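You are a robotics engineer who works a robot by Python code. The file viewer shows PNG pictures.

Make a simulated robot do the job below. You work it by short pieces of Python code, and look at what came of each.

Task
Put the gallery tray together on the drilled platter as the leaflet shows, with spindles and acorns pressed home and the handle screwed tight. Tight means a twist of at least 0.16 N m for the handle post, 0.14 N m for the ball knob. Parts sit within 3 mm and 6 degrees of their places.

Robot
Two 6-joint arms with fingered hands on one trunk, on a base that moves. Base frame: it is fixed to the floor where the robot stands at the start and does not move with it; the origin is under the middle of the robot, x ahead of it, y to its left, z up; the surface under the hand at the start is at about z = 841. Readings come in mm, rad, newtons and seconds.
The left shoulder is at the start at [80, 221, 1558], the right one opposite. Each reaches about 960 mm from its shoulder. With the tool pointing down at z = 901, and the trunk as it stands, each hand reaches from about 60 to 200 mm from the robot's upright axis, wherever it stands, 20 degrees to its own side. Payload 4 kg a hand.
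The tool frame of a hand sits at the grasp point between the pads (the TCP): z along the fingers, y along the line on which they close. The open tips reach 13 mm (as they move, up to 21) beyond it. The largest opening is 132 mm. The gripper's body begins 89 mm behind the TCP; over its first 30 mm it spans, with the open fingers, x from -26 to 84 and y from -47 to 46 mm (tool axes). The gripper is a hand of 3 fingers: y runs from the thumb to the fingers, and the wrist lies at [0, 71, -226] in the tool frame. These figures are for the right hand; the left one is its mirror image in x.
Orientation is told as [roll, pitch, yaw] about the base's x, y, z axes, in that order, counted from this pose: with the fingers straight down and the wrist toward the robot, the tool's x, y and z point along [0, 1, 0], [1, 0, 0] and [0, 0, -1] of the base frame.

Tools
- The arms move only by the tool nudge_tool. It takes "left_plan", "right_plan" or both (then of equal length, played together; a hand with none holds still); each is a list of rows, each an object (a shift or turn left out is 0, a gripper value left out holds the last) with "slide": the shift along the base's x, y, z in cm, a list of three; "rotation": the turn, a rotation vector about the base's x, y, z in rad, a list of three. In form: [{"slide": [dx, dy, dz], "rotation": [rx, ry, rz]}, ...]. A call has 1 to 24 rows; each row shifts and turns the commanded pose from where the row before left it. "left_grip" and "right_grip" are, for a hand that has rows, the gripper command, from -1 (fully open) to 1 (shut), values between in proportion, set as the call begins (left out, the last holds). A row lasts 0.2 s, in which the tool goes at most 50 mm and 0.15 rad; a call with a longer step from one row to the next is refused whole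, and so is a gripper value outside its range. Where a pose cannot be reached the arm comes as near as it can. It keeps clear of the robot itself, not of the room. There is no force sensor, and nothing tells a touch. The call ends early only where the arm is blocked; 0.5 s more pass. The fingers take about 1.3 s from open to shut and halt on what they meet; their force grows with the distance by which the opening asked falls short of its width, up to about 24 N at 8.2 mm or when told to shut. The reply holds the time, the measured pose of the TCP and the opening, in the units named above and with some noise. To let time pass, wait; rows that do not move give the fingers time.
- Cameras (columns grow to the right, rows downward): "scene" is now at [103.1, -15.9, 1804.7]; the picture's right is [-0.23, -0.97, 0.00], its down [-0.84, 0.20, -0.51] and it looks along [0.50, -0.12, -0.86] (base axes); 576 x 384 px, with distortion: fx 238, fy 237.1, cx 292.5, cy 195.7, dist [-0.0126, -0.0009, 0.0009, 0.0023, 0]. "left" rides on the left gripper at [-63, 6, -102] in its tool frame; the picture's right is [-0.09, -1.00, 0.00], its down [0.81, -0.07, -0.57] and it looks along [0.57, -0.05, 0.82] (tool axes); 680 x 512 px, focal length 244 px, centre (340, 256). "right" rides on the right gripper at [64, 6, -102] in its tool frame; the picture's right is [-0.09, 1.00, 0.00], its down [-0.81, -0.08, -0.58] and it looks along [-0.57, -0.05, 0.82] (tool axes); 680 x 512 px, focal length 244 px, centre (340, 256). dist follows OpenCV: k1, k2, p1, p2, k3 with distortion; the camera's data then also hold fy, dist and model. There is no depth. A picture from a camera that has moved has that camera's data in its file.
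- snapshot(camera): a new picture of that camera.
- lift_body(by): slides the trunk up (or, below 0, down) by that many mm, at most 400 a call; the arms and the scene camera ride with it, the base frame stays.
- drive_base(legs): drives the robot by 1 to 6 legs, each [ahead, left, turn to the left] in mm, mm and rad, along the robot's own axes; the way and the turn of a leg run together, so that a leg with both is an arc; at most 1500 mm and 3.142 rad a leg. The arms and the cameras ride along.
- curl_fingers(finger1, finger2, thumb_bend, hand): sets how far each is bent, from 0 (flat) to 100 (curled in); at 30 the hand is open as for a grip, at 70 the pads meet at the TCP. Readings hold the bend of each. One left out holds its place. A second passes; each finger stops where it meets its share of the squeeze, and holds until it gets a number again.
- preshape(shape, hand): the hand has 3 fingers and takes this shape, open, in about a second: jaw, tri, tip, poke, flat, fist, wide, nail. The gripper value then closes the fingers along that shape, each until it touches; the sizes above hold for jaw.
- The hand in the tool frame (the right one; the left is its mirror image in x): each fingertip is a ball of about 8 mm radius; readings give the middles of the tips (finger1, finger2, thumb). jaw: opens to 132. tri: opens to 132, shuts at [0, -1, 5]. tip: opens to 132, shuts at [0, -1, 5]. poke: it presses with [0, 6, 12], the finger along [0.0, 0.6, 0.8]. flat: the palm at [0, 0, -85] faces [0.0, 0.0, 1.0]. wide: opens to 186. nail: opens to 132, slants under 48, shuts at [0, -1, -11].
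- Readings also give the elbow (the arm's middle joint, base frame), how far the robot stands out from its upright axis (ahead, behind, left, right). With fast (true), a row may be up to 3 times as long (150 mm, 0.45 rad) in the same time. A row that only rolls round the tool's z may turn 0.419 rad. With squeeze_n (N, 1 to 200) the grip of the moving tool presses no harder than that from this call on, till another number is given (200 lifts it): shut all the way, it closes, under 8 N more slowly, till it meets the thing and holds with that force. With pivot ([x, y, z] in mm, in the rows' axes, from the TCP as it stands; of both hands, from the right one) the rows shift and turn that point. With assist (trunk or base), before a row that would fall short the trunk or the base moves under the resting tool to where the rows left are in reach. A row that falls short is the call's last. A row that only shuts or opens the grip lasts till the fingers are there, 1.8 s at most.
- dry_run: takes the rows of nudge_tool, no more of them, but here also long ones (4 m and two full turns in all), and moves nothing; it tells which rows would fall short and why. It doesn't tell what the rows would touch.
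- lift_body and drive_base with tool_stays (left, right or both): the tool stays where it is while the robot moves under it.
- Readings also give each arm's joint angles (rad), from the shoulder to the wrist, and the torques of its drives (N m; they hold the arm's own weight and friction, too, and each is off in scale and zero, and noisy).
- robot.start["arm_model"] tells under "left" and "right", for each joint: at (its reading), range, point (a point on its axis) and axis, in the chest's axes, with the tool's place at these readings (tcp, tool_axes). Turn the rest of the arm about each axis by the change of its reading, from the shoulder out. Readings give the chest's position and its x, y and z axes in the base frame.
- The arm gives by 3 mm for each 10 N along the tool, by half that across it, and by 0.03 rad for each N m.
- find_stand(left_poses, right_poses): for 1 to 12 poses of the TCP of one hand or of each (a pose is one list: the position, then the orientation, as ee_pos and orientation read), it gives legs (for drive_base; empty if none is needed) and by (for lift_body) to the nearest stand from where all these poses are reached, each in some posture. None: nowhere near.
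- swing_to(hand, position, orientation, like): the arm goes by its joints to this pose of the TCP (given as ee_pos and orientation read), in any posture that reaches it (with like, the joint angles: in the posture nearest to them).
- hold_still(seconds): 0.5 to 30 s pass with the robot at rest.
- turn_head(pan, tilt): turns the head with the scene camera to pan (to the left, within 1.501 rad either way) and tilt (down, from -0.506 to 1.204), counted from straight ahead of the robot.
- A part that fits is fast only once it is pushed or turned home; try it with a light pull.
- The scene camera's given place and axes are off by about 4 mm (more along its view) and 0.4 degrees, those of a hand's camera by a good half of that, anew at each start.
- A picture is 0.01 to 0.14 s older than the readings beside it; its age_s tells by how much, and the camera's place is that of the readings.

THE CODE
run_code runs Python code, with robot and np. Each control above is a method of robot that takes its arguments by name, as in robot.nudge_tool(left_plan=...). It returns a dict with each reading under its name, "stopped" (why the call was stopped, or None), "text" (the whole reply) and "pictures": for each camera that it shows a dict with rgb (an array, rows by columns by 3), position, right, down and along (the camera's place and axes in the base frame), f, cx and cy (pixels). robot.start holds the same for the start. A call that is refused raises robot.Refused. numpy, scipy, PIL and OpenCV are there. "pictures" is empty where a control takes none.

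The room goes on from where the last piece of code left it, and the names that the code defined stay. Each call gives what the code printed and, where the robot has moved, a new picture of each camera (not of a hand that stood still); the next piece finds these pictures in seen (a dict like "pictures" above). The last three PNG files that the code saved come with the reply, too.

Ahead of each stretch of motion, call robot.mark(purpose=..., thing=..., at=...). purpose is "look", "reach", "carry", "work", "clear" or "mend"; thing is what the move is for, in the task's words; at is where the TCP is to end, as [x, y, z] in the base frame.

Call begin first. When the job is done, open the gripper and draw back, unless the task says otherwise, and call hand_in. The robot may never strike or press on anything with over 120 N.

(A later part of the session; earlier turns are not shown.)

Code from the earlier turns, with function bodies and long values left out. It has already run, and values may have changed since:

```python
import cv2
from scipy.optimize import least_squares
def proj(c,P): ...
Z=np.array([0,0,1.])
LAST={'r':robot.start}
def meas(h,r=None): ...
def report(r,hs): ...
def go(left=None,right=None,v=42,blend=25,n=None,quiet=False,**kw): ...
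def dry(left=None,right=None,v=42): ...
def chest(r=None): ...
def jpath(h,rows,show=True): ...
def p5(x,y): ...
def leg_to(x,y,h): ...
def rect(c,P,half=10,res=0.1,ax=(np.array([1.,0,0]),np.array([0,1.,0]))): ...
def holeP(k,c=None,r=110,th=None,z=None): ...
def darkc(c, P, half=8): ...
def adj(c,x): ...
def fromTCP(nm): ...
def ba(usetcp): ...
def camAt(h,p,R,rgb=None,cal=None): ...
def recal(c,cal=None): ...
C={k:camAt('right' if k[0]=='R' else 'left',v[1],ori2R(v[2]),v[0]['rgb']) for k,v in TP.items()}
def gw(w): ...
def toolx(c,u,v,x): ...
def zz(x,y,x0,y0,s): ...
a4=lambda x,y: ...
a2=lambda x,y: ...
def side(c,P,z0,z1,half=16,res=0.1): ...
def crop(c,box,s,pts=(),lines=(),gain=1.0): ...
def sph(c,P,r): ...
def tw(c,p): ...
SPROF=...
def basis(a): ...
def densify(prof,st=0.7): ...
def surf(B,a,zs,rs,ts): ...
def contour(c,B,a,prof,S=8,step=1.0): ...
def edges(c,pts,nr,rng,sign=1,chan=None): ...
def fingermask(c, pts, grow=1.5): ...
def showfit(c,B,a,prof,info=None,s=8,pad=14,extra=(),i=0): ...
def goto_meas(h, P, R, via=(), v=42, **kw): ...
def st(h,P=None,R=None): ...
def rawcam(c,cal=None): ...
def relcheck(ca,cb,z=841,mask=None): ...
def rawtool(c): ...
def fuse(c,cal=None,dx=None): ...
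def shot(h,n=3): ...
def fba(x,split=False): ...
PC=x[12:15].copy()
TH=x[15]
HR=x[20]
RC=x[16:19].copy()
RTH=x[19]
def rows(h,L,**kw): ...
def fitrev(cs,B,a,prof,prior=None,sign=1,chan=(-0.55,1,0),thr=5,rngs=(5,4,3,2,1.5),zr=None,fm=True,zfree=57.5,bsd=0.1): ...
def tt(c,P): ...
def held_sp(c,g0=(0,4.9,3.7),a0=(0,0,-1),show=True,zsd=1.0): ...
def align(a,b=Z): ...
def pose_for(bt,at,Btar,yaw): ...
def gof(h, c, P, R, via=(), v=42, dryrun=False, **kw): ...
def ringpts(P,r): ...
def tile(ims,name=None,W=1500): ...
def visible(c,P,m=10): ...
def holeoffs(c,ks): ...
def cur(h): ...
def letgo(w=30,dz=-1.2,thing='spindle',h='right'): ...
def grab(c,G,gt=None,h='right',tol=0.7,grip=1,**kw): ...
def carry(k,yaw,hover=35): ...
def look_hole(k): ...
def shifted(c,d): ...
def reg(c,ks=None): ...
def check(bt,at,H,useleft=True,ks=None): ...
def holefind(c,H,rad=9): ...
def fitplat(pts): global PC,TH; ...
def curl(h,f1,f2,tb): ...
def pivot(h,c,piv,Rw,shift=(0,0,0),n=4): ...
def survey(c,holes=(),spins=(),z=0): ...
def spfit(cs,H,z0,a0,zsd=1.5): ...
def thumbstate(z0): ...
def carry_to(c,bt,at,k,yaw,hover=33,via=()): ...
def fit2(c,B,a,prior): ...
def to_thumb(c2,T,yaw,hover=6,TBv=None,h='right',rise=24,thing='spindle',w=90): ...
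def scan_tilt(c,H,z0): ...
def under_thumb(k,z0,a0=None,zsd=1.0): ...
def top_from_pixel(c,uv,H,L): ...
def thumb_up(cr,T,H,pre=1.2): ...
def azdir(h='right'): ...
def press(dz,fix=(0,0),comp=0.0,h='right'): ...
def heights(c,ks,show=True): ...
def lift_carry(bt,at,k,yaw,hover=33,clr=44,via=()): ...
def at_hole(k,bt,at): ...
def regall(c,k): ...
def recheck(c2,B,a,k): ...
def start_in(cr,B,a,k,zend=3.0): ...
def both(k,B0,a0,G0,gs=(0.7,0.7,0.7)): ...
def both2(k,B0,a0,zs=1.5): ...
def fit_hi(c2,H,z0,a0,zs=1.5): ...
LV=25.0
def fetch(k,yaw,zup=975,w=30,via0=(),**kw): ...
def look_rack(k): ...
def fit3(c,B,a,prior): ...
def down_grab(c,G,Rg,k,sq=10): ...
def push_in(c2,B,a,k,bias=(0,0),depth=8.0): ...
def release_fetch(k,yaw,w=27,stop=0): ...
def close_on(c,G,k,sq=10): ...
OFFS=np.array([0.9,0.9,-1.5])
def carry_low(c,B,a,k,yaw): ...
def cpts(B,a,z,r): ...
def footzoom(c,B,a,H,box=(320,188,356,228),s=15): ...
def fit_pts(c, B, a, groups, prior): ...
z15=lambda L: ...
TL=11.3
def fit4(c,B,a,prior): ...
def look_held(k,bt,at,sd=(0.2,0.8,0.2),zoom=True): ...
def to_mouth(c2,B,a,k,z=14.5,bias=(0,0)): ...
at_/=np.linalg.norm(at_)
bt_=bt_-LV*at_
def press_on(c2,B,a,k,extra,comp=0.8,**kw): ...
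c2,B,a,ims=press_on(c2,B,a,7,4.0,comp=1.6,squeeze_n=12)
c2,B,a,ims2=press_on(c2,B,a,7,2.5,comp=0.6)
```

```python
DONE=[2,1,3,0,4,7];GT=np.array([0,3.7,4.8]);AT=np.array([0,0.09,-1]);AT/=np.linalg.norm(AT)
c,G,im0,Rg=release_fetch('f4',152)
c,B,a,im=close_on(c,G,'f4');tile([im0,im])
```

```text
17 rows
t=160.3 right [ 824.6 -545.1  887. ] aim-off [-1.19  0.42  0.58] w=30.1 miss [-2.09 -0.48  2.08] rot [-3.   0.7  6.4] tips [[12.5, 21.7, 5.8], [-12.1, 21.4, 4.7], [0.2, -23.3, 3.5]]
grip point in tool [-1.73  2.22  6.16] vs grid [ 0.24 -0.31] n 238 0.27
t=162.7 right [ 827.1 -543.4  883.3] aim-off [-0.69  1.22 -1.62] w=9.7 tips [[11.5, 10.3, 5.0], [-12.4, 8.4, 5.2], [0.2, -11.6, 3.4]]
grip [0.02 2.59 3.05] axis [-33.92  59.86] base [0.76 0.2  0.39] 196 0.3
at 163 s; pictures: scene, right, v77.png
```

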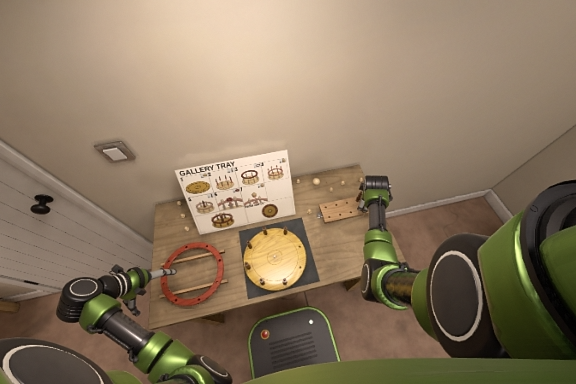

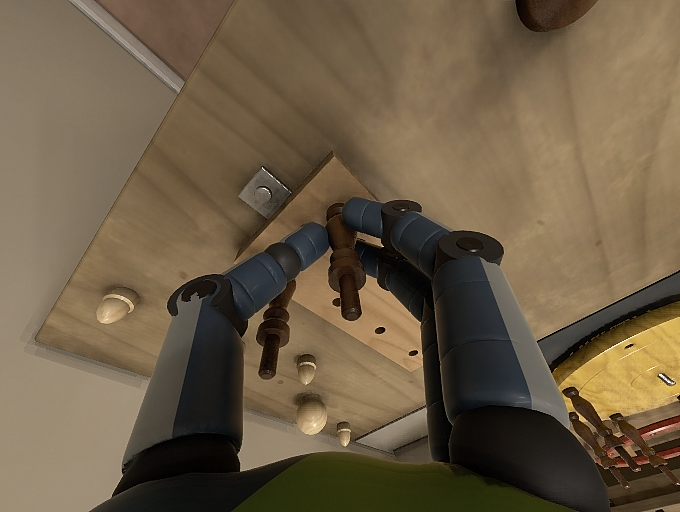

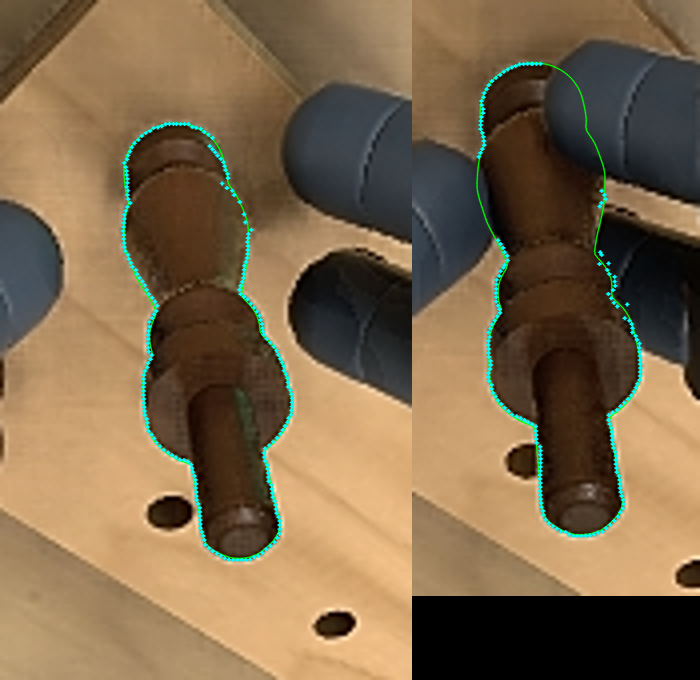

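```python
def carry_low(c,B,a,k,yaw):
    bt,at=tt(c,B),c['tR'].T@a
    P,R=pose_for(bt,at,holeP(k,PC,HR,TH)+[0,0,38],yaw)
    lift_carry(bt,at,k,yaw,hover=20,via=[(P-OFFS,R)])
    c2,B,a,im=look_held(k,bt,at,(0.3,0.8,0.3))
    e=B-TL*a-holeP(k,PC,HR,TH)
    if np.hypot(*e[:2])>0.7 or np.hypot(*a[:2])>0.025: c2,B,a,im=to_mouth(c2,B,a,k)
    return c2,B,a,im
c2,B,a,ims=carry_low(c,B,a,5,158);tile(ims)
```

```text
t=166.1 right [ 584.4 -256.6  909.8] aim-off [ 0.87  0.97 -0.74] w=7.8 miss [-0.03  0.07  0.76] rot [-7.4 -2.3 -0.3] tips [[12.2, 10.2, 4.2], [-12.6, 7.6, 5.5], [0.2, -11.6, 3.4]]
{6: [-0.3, 0.5]}
grip [0.41 2.72 3.33] axis tool [-42.67  79.41] world [-16.03  22.08] tip-hole [ 0.98 -1.69  9.56] 169 [3.27, 5.88]
t=166.9 right [ 583.9 -254.5  903.4] aim-off [ 0.72  2.24 -0.73] w=8.0 tips [[11.4, 8.0, 4.3], [-12.6, 7.6, 5.5], [0.2, -11.6, 3.4]]
Traceback (most recent call last):
  File "code77", line 3, in regall
    pts=survey(c,[j for j in range(8) if j not in DONE and j!=k],[j for j in DONE if (j-k)%8 in (1,2,6,7) and not fingermask(c,proj(c,holeP(j,PC,HR,TH)+[0,0,40]),6)[0]])
  File "code51", line 15, in survey
    b,aa,i=fitrev([c],Hk,Z,SPROF,prior=lambda b,a:np.r_[(b[2]-PC[2])/0.2,a[:2]/0.005],rngs=(6,4,3,2,1.5))
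           ~~~~~~^^^^^^^^^^^^^^^^^^^^^^^^^^^^^^^^^^^^^^^^^^^^^^^^^^^^^^^^^^^^^^^^^^^^^^^^^^^^^^^^^^^^^^^^
  File "code29", line 19, in fitrev
    so=least_squares(f,np.zeros(6));B,a=pose(so.x)
  File "code29", line 17, in f
    e=np.concatenate(e)/sc; e=np.sign(e)*np.sqrt(np.log1p(2*e*e)/2)
      ~~~~~~~~~~~~~~^^^
ValueError: need at least one array to concatenate
at 167 s; pictures: scene, right
```

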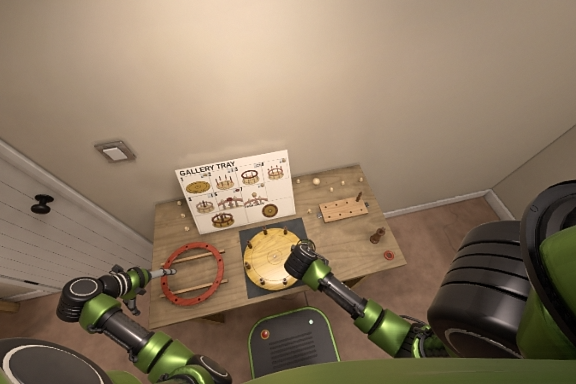

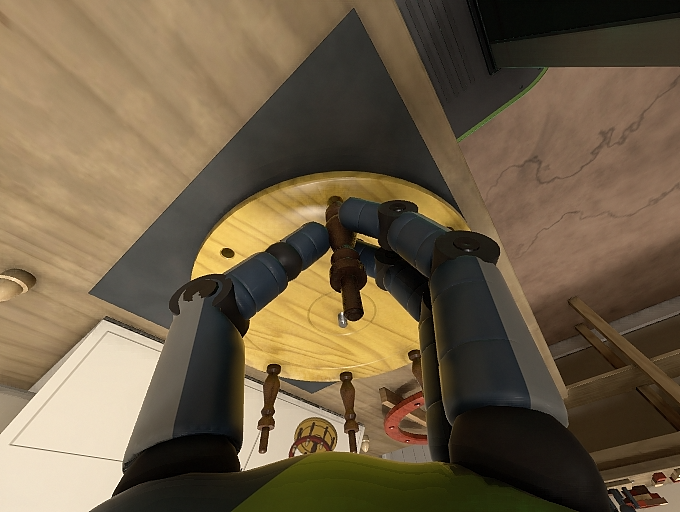

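```python
def survey(c,holes=(),spins=(),z=0):
    pts={}
    for k in holes:
        Hk=holeP(k,PC,HR,TH)
        if visible(c,Hk):
            try:
                o,d=holefind(c,Hk,5)
                if 8.3<d<10: pts[k]=Hk+o
            except Exception: pass
    for k in spins:
        Hk=holeP(k,PC,HR,TH)
        if visible(c,Hk) and visible(c,Hk+[0,0,73],3):
            try:
                b,aa,i=fitrev([c],Hk,Z,SPROF,prior=lambda b,a:np.r_[(b[2]-PC[2])/0.2,a[:2]/0.005],rngs=(6,4,3,2,1.5))
                if i['n']>100 and i['rms']<0.36: pts[k]=b
            except Exception: pass
    print({k:(v-holeP(k,PC,HR,TH))[:2].round(1).tolist() for k,v in pts.items()});return pts
at_=np.array([-0.0427,0.0794,-1]);at_/=np.linalg.norm(at_);bt_=np.array([0.3,2.72,3.3])-LV*at_
c2,B,a,ims=look_held(5,bt_,at_);tile(ims)
```

```text
{6: [-1.0, 1.2]}
grip [0.38 2.64 3.37] axis tool [-57.82  73.87] world [7.92 8.43] tip-hole [-0.26  0.41  2.99] 176 [1.52, 6.15]
at 167 s; pictures: v78.png
```

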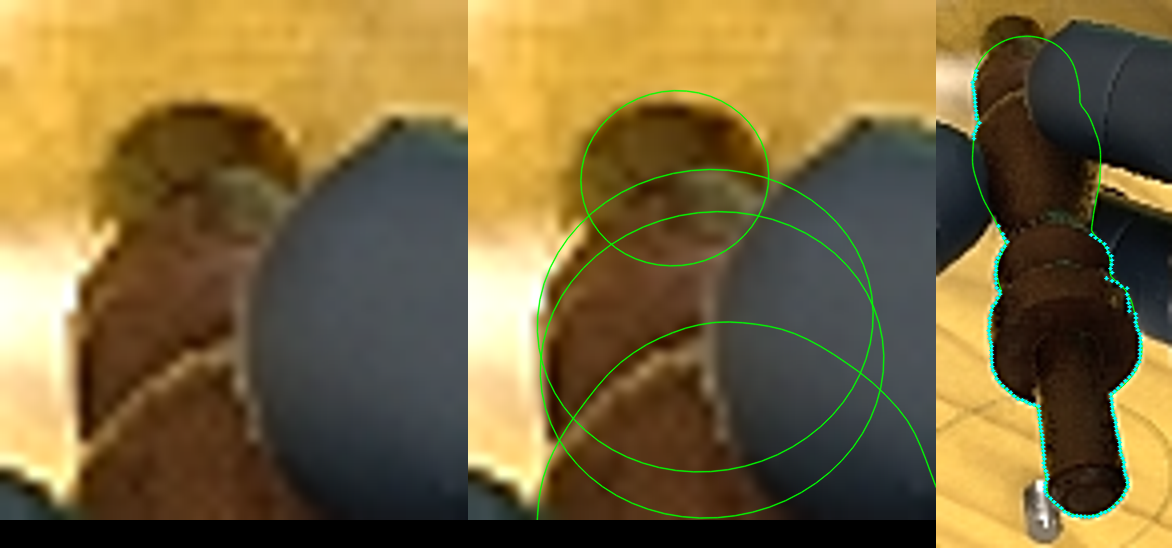

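```python
def lower_in(c2,B,a,k,fx,depth=5.7):
    H=holeP(k,PC,HR,TH);d=(B-TL*a-H)[2]+depth;az=azdir()
    robot.mark(purpose='work',thing='spindle',at=(meas('right')[0]+[fx[0],fx[1],-(B-H)[2]]).tolist())
    rows('right',[(fx[0],fx[1],-0.05*d),(0,0,-0.25*d),(0,0,-0.3*d),(0,0,-0.25*d),tuple(-0.3*az+[0,0,-0.15*d])]);st('right')
    return look_held(k,tt(c2,B),c2['tR'].T@a)
c2,B,a,ims=lower_in(c2,B,a,5,(0.5,-0.7));tile(ims)
```

```text
t=168.1 right [ 585.5 -255.   896.7] aim-off [2.06 2.62 1.26] w=8.3 tips [[11.9, 9.9, 4.5], [-12.6, 7.6, 5.5], [0.2, -11.6, 3.4]]
{6: [0.7, 0.3]}
grip [0.24 2.66 3.26] axis tool [-89.88  83.36] world [ 8.34 41.  ] tip-hole [-0.07 -0.85 -3.58] 182 [1.08, 4.29]
at 168 s; pictures: scene, right, v79.png
```

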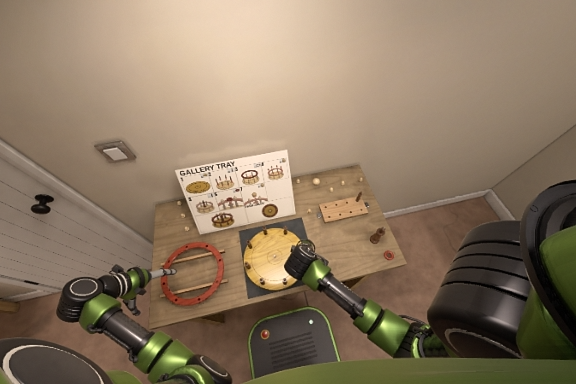

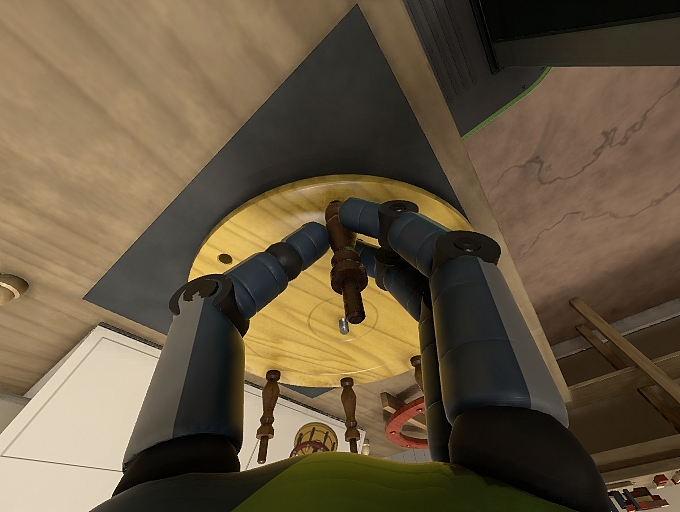

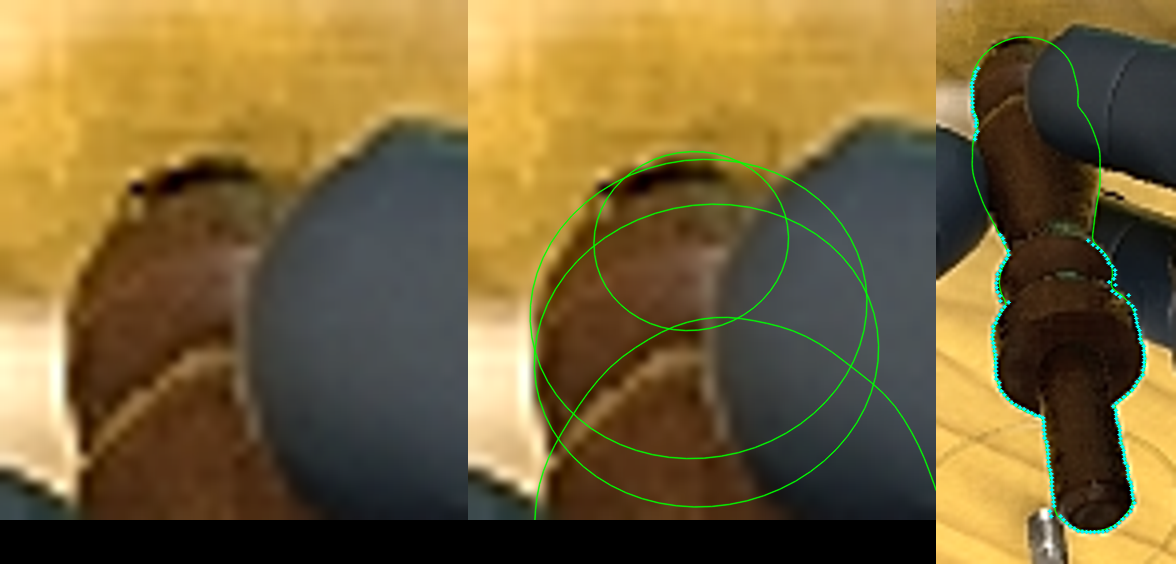

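```python
a[:2]*=0.7
c2,B,a,ims=press_on(c2,B,a,5,4.0,comp=1.2,squeeze_n=12)
c2,B,a,ims2=press_on(c2,B,a,5,2.5,comp=0.5);tile(ims+ims2)
```

```text
t=169.5 right [ 584.2 -256.3  887.9] aim-off [1.92 3.01 4.17] w=8.3 tips [[11.9, 9.9, 4.5], [-12.6, 7.6, 5.5], [0.2, -11.6, 3.4]]
{}
grip [0.41 3.02 2.2 ] axis tool [-66.21  75.84] world [ 5.32 14.04] tip-hole [ -0.45  -0.2  -11.5 ] 179 [-1.73, 1.02]
t=170.2 right [ 584.  -256.2  887.7] aim-off [2.27 3.79 6.47] w=8.3 tips [[12.4, 8.7, 3.7], [-12.6, 7.6, 5.5], [0.2, -11.6, 3.4]]
{}
grip [0.31 2.96 1.85] axis tool [-65.81  76.13] world [ 2.28 13.41] tip-hole [ -0.48  -0.03 -11.39] 179 [-4.34, 0.89]
at 170 s; pictures: scene, right, v80.png
```

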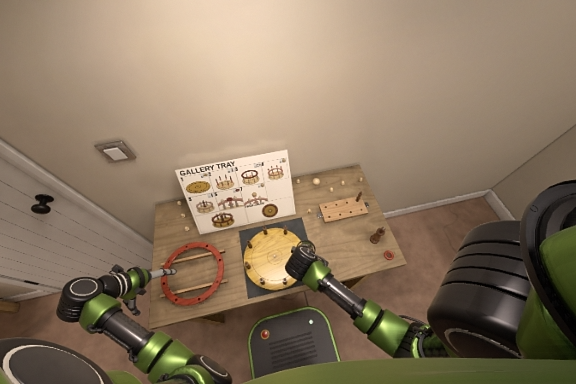

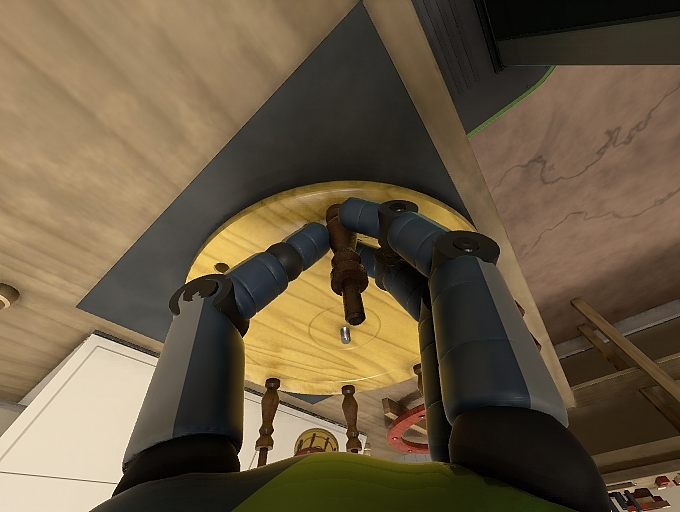

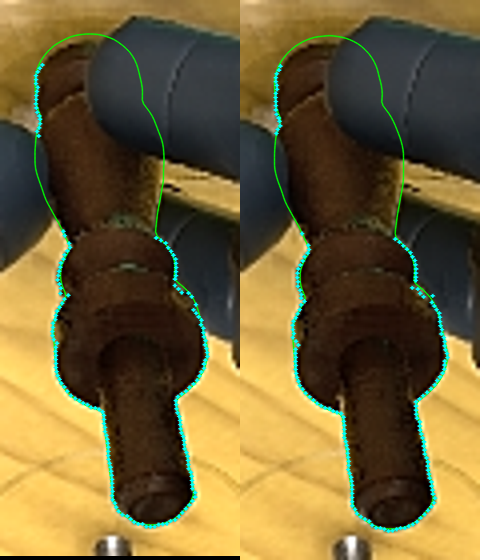

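```python
DONE=[2,1,3,0,4,7,5];GT=np.array([0,3.5,5.2])
c,G,im0,Rg=release_fetch('b4',150)
c,B,a,im=close_on(c,G,'b4');tile([im0,im])
```

```text
18 rows
t=175.9 right [ 874.8 -533.9  884.8] aim-off [ 0.34  2.16 -2.03] w=26.6 miss [-0.56  1.26 -0.53] rot [-6.6  0.6  2.5] tips [[11.8, 21.0, 4.9], [-11.7, 22.1, 5.0], [0.8, -23.7, 4.2]]
grip point in tool [1.29 2.68 4.89] vs grid [ 0.75 -0.67] n 243 0.24
t=178.3 right [ 876.7 -535.   885.9] aim-off [ 2.15  2.6  -1.18] w=5.1 tips [[12.1, 11.3, 4.5], [-12.0, 9.9, 5.3], [0.1, -10.9, 4.1]]
grip [-0.35  4.14  5.86] axis [ -7.3  111.65] base [ 0.57  0.08 -0.01] 184 0.29
at 178 s; pictures: scene, right, v81.png
```

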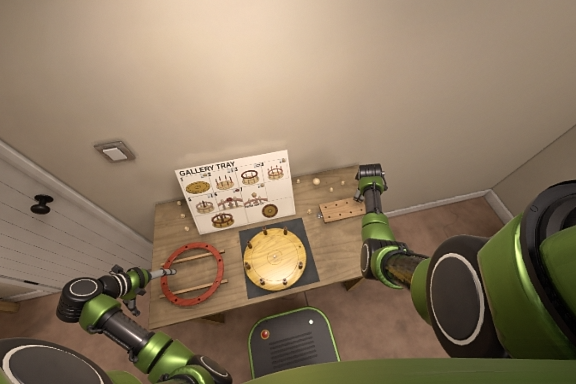

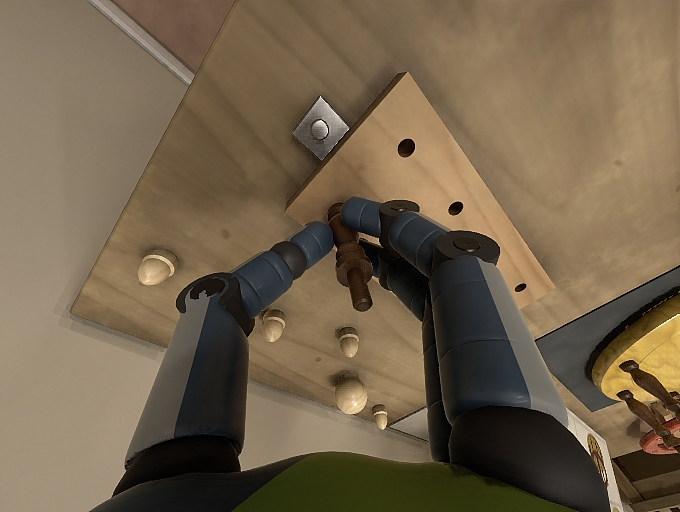

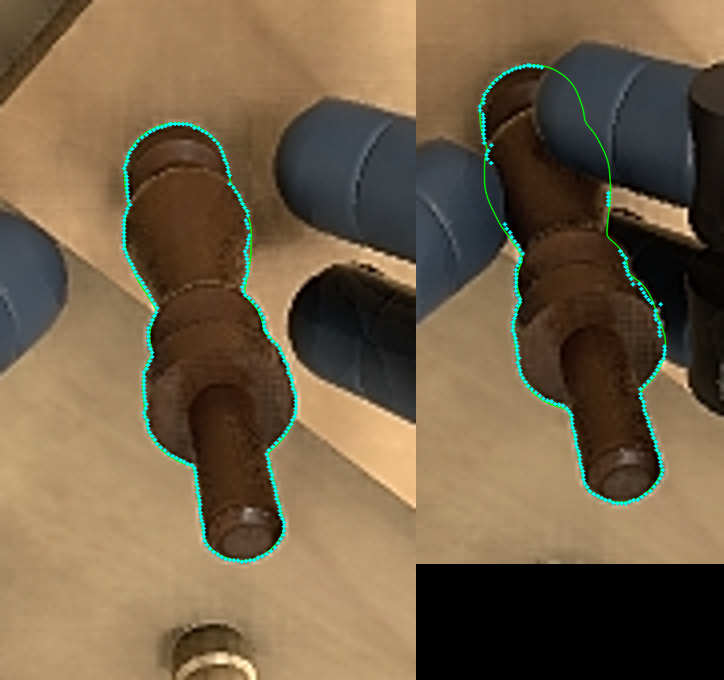

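```python
def regall(c,k):
    pts=survey(c,[j for j in range(8) if j not in DONE and j!=k],[j for j in DONE if j!=k and not fingermask(c,proj(c,holeP(j,PC,HR,TH)+[0,0,40]),3)[0]])
    o=np.median([(v-holeP(j,PC,HR,TH)) for j,v in pts.items()],0) if pts else np.zeros(3);o[2]=0;return shifted(c,-o)
bt,at=tt(c,B),c['tR'].T@a
P,R=pose_for(bt,at,holeP(6,PC,HR,TH)+[0,0,38],152)
lift_carry(bt,at,6,152,hover=28,via=[(P-OFFS,R)])
c2,B,a,ims=look_held(6,bt,at,(0.3,0.8,0.3));tile(ims)
```

```text
t=181.5 right [ 665.6 -260.8  920. ] aim-off [-2.16  1.59 -1.02] w=5.4 miss [-3.06  0.69  0.48] rot [-5.6 -1.4  1.2] tips [[12.2, 9.8, 5.1], [-12.0, 9.9, 5.3], [0.4, -9.9, 2.7]]
{3: [-0.3, 1.7], 0: [0.1, 0.9], 7: [-0.3, 0.7], 5: [0.0, 1.1]}
grip [-0.27  4.36  5.83] axis tool [-18.55 116.77] world [-0.53 16.48] tip-hole [-2.7  -1.08 16.92] 151 [8.12, 5.85]
at 182 s; pictures: scene, right, v82.png
```

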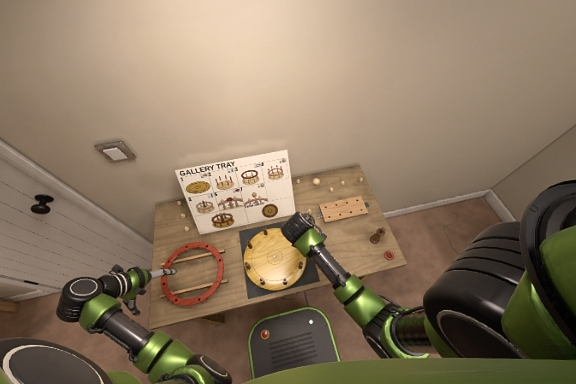

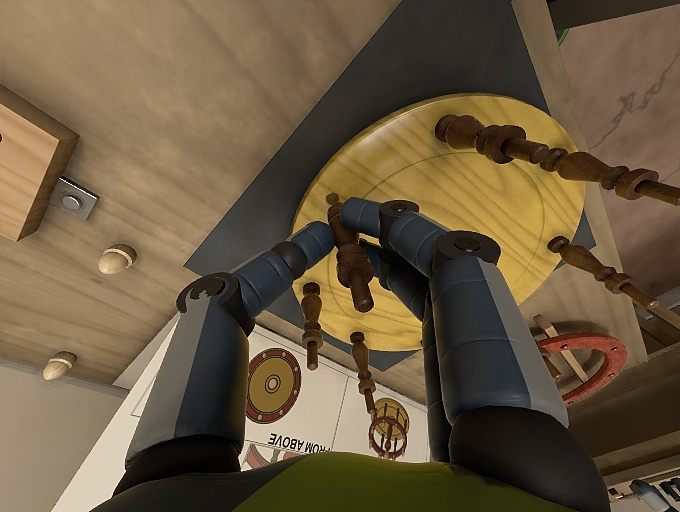

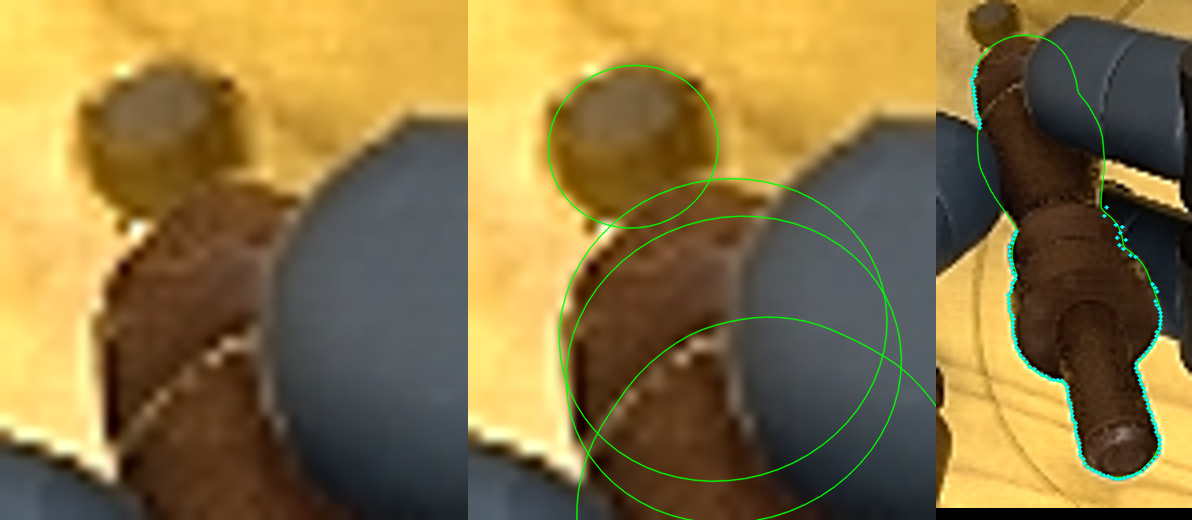

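```python
c2,B,a,ims=to_mouth(c2,B,a,6,bias=(-0.5,-1.0));tile(ims)
```

```text
t=182.5 right [ 670.  -259.7  907.2] aim-off [ 0.02  3.3  -0.05] w=5.4 tips [[12.2, 9.8, 5.1], [-12.0, 9.9, 5.3], [0.4, -9.9, 2.7]]
{2: [-0.5, 3.3], 0: [0.5, 2.4], 7: [0.3, 1.7], 5: [-0.1, 1.4]}
grip [-0.28  4.39  5.85] axis tool [-19.03 116.78] world [1.15 1.74] tip-hole [ 0.46 -0.54  4.09] 157 [6.85, 5.41]
at 183 s; pictures: scene, right, v83.png
```

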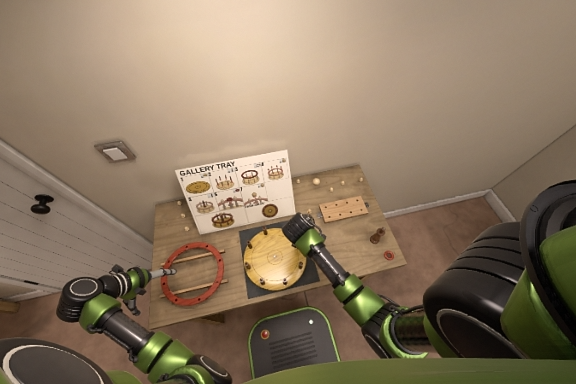

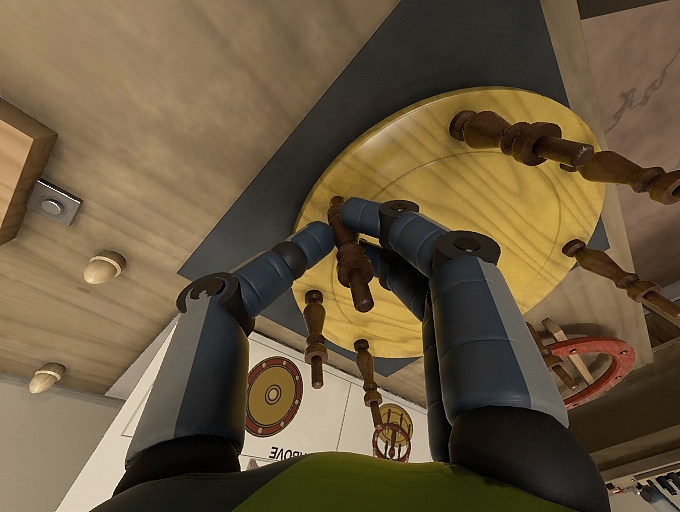

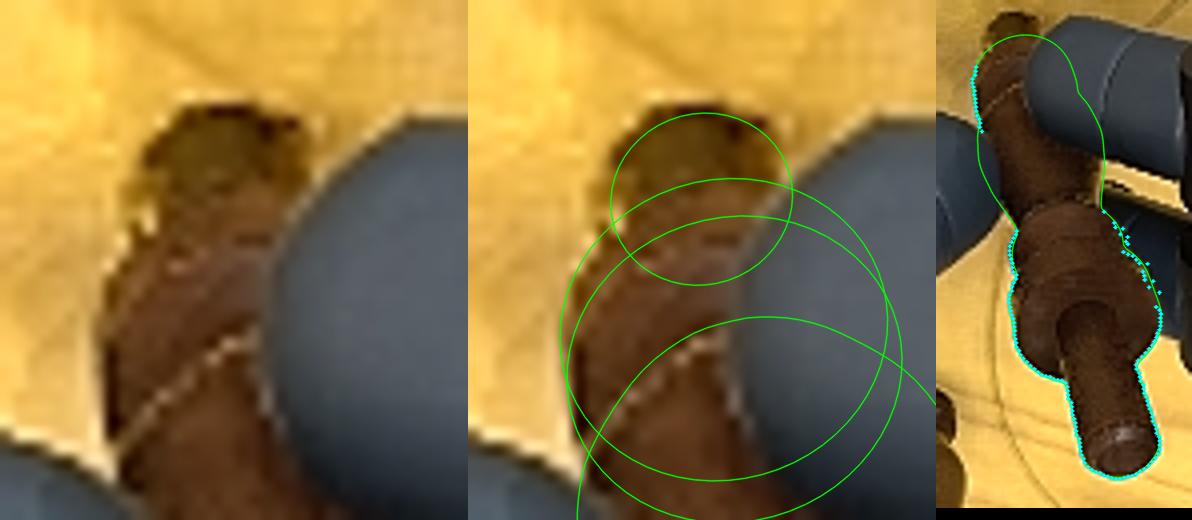

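```python
c2,B,a,ims=lower_in(c2,B,a,6,(-0.5,-0.8));tile(ims)
```

```text
t=183.9 right [ 669.8 -260.5  898.7] aim-off [0.59 3.44 1.24] w=5.6 tips [[12.2, 9.8, 5.1], [-12.0, 9.9, 5.3], [0.4, -9.9, 2.7]]
{2: [-1.6, 4.0], 0: [0.0, 2.6], 7: [-0.2, 1.7], 5: [-0.6, 1.2]}
grip [-0.22  4.42  5.72] axis tool [-36.78  81.53] world [41.29  1.  ] tip-hole [-0.53 -1.54 -3.67] 166 [7.32, 4.06]
at 184 s; pictures: scene, right, v84.png
```

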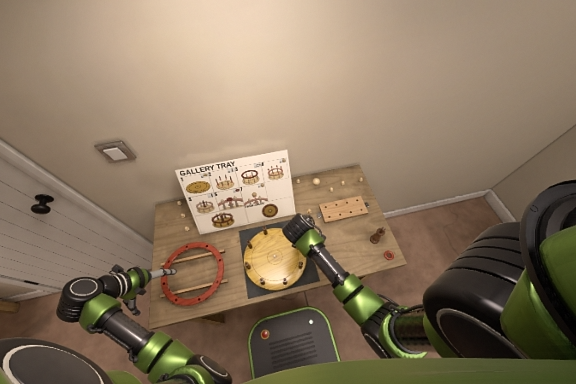

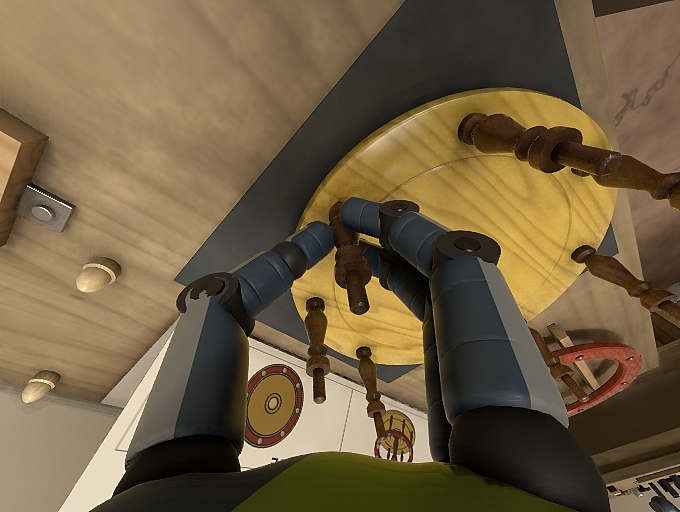

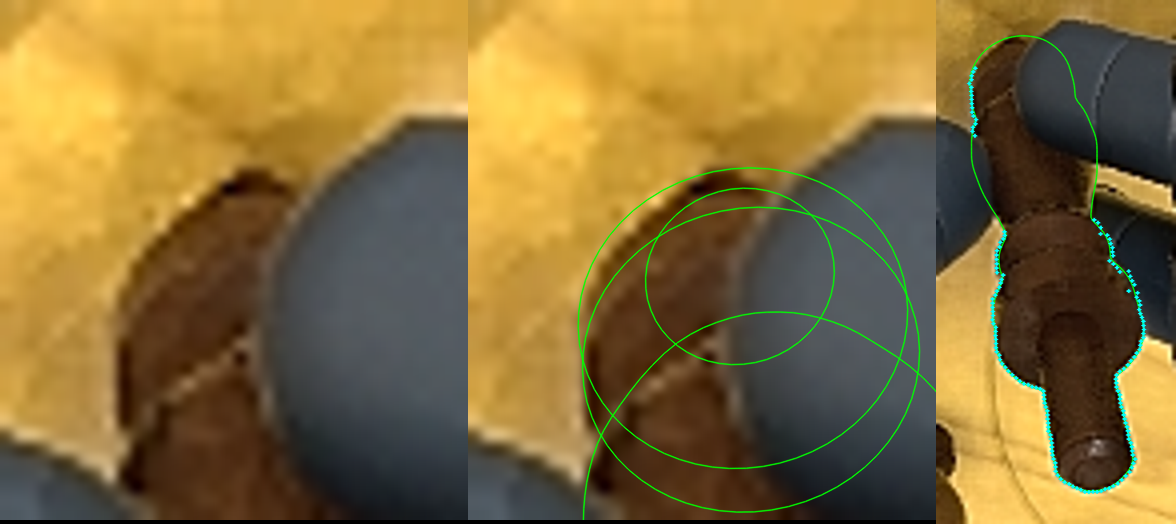

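```python
c2,B,a,ims=press_on(c2,B,a,6,4.0,comp=1.2,squeeze_n=12)
c2,B,a,ims2=press_on(c2,B,a,6,2.5,comp=0.5);tile(ims+ims2)
```

```text
t=185.2 right [ 668.6 -260.2  891.5] aim-off [1.85 4.33 5.66] w=6.3 tips [[12.0, 10.0, 3.2], [-12.0, 9.9, 5.3], [0.4, -9.9, 2.7]]
{2: [-1.1, 5.2], 0: [0.6, 3.1], 7: [0.4, 2.2], 5: [-0.3, 1.7]}
grip [-0.25  4.45  4.79] axis tool [-25.98 104.97] world [12.4   0.42] tip-hole [ -0.43  -1.53 -10.77] 165 [1.57, 2.15]
t=185.9 right [ 668.1 -260.2  891.2] aim-off [2.13 4.58 8.4 ] w=6.4 tips [[12.0, 10.0, 3.2], [-12.0, 9.9, 5.3], [0.4, -9.9, 2.7]]
{2: [-1.3, 6.8], 0: [0.7, 3.7], 7: [0.5, 2.6], 5: [-0.4, 2.3]}
grip [-0.15  4.51  4.63] axis tool [-30.15 114.95] world [3.05 6.64] tip-hole [ -0.6   -1.86 -10.81] 164 [-0.92, 0.89]
at 186 s; pictures: scene, right, v85.png
```

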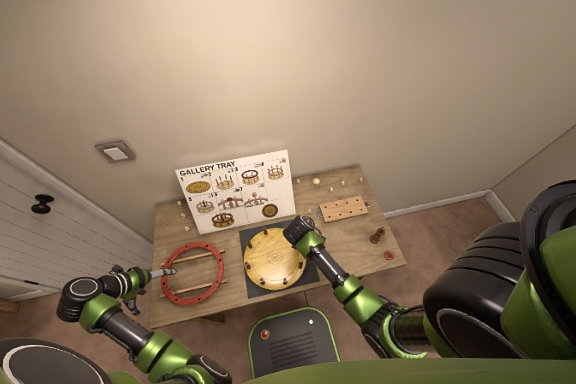

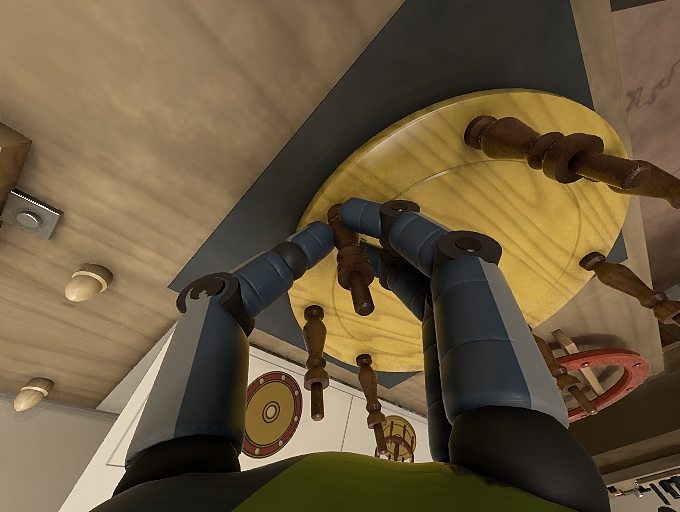

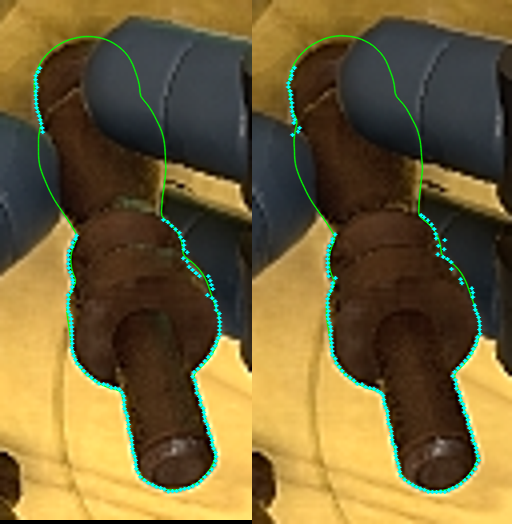

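```python
DONE=list(range(8));az=azdir()
robot.mark(purpose='clear',thing='spindle',at=(meas('right')[0]+[0,0,105]).tolist())
rows('right',[(0,0,0.5),tuple(1.2*az+[0,0,3]),tuple(1.2*az+[0,0,7]),(0,0,16),(0,0,28),(0,0,30),(0,3,20),(0,4,8)],right_grip=gw(44));st('right')
c=shot('right');pts=survey(c,(),range(8));fitplat(pts)
tile(heights(c,DONE))
```

```text
t=189.2 right [ 669.3 -252.   994.6] aim-off [ 1.2   4.67 -0.7 ] w=44.7 tips [[11.8, 30.1, 4.7], [-11.9, 30.2, 4.5], [-0.9, -30.6, 4.3]]
{0: [0.1, 0.8], 1: [0.1, 0.8], 3: [-0.2, 0.8], 4: [-0.0, 0.7], 5: [-0.0, 0.6], 7: [-0.0, 0.3]}
platter moved [-0.03  0.64] turned -0.02 res [-0.1 -0.2 -0.1 -0.1  0.2 -0.1 -0.   0.  -0.   0.1  0.   0.3]
0 base-hole [ 0.05 -0.    0.19] tilt [0.89 0.77] top [ 0.11  0.06 73.89] 117 0.26
1 base-hole [0.03 0.01 0.04] tilt [0.24 1.68] top [ 0.05  0.13 73.74] 117 0.19
2 base-hole [ 0.14  0.01 -1.28] tilt [118.5  288.87] top [ 8.88 21.3  68.74] 42 0.45
3 base-hole [-0.02 -0.    0.2 ] tilt [-0.47 -0.92] top [-0.06 -0.07 73.9 ] 154 0.25
4 base-hole [-0.    0.01 -0.17] tilt [-4.34  1.14] top [-0.32  0.09 73.53] 176 0.24
5 base-hole [-0.   -0.01 -0.28] tilt [-6.48 -0.78] top [-0.48 -0.06 73.42] 131 0.24
6 base-hole [ 0.19 -0.01  0.36] tilt [-9.8  -8.55] top [-0.53 -0.64 74.05] 92 0.21
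7 base-hole [ 0.17 -0.1  -0.02] tilt [-11.18 -10.45] top [-0.66 -0.87 73.67] 113 0.25
at 189 s; pictures: scene, right, v86.png
```

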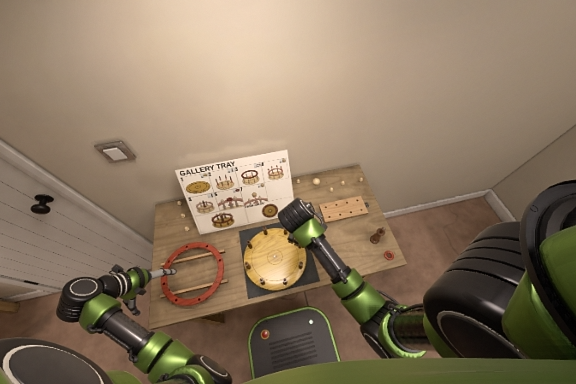

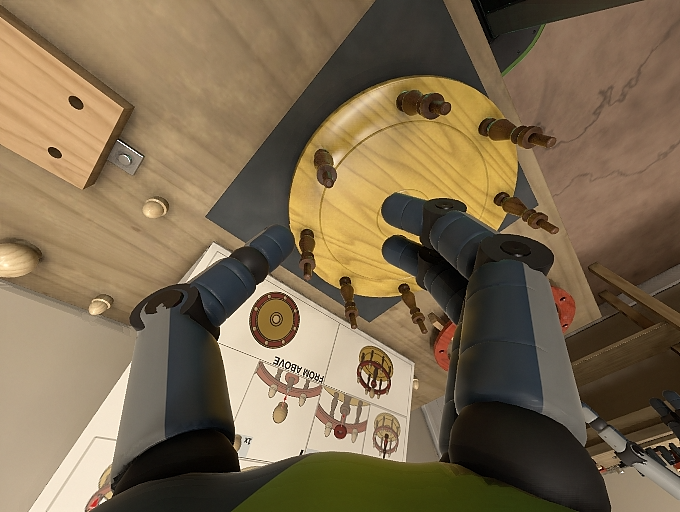

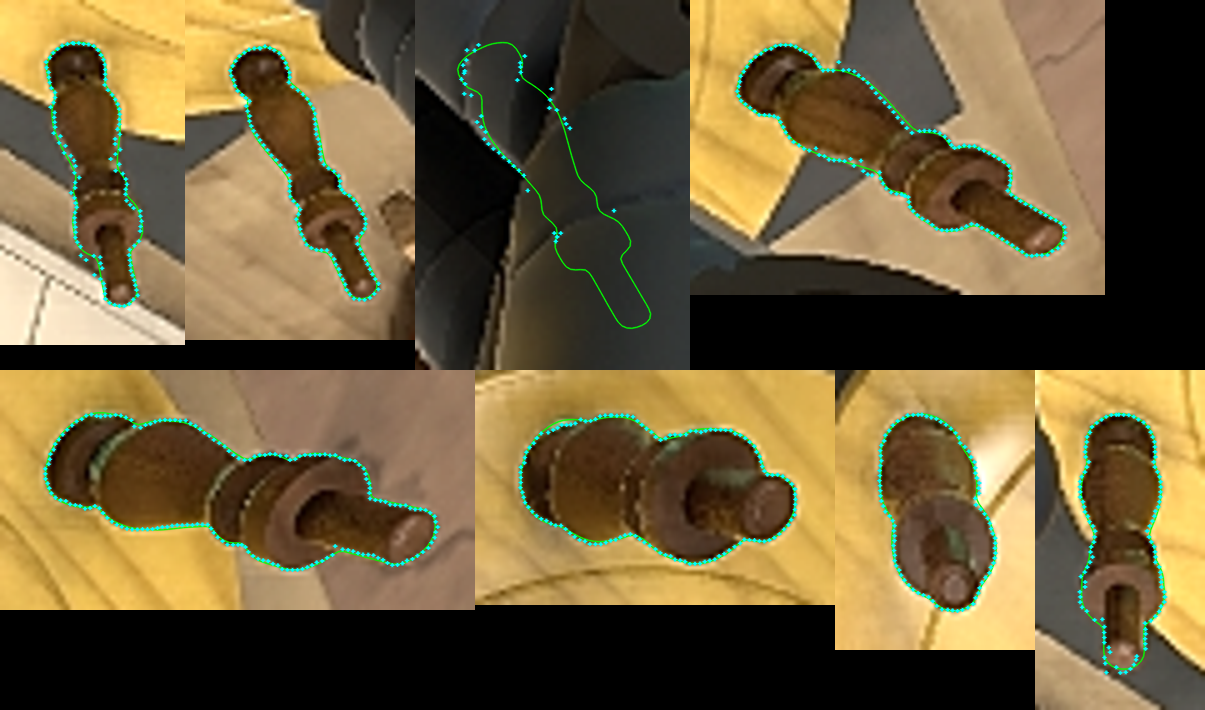

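```python
print(PC,np.degrees(TH),RC,np.degrees(RTH),HR)
cl=shot('left',6)
im=rect(cl,RC+[0,0,0.5],170,0.3)[::-1].copy()
for rr in (96,120): cv2.circle(im,(im.shape[1]//2,im.shape[0]//2),int(rr/0.3),(0,255,0),1)
def radial(c,ang,z0=850,z1=880,r0=85,r1=132,res=0.1,zp=None):
    u=np.array([np.cos(ang),np.sin(ang),0]);t=np.array([-u[1],u[0],0]);gr=np.arange(r0,r1,res);gt=np.arange(-6,6,res)
    Rr,Tt=np.meshgrid(gr,gt);W=np.r_[RC[:2],zp]+Rr[...,None]*u+Tt[...,None]*t
    uv=proj(c,W.reshape(-1,3)).reshape(*Rr.shape,2).astype(np.float32);im=cv2.remap(c['rgb'],uv[...,0],uv[...,1],cv2.INTER_CUBIC);im=np.clip(im*1.5,0,255).astype(np.uint8)
    for r in range(r0,r1,5): cv2.line(im,(int((r-r0)/res),0),(int((r-r0)/res),10),(0,255,255),1);cv2.putText(im,str(r),(int((r-r0)/res)-10,22),0,0.35,(0,255,255),1)
    return im
tile([im])
tile([radial(c_,np.radians(g),zp=869) for c_ in (cl,C['L0']) for g in (0,45,90,135,180,200)],W=1450)
print(cl['position'],C['L0']['position'])
```

```text
[ 627.28 -156.71  861.16] 20.154056317515376 [582.08 158.83 868.53] 21.857350831843583 108.19731668515588
[ 536.    280.41 1089.69] [ 606.98  155.45 1044.26]
at 189 s; pictures: v87.png, v88.png
```

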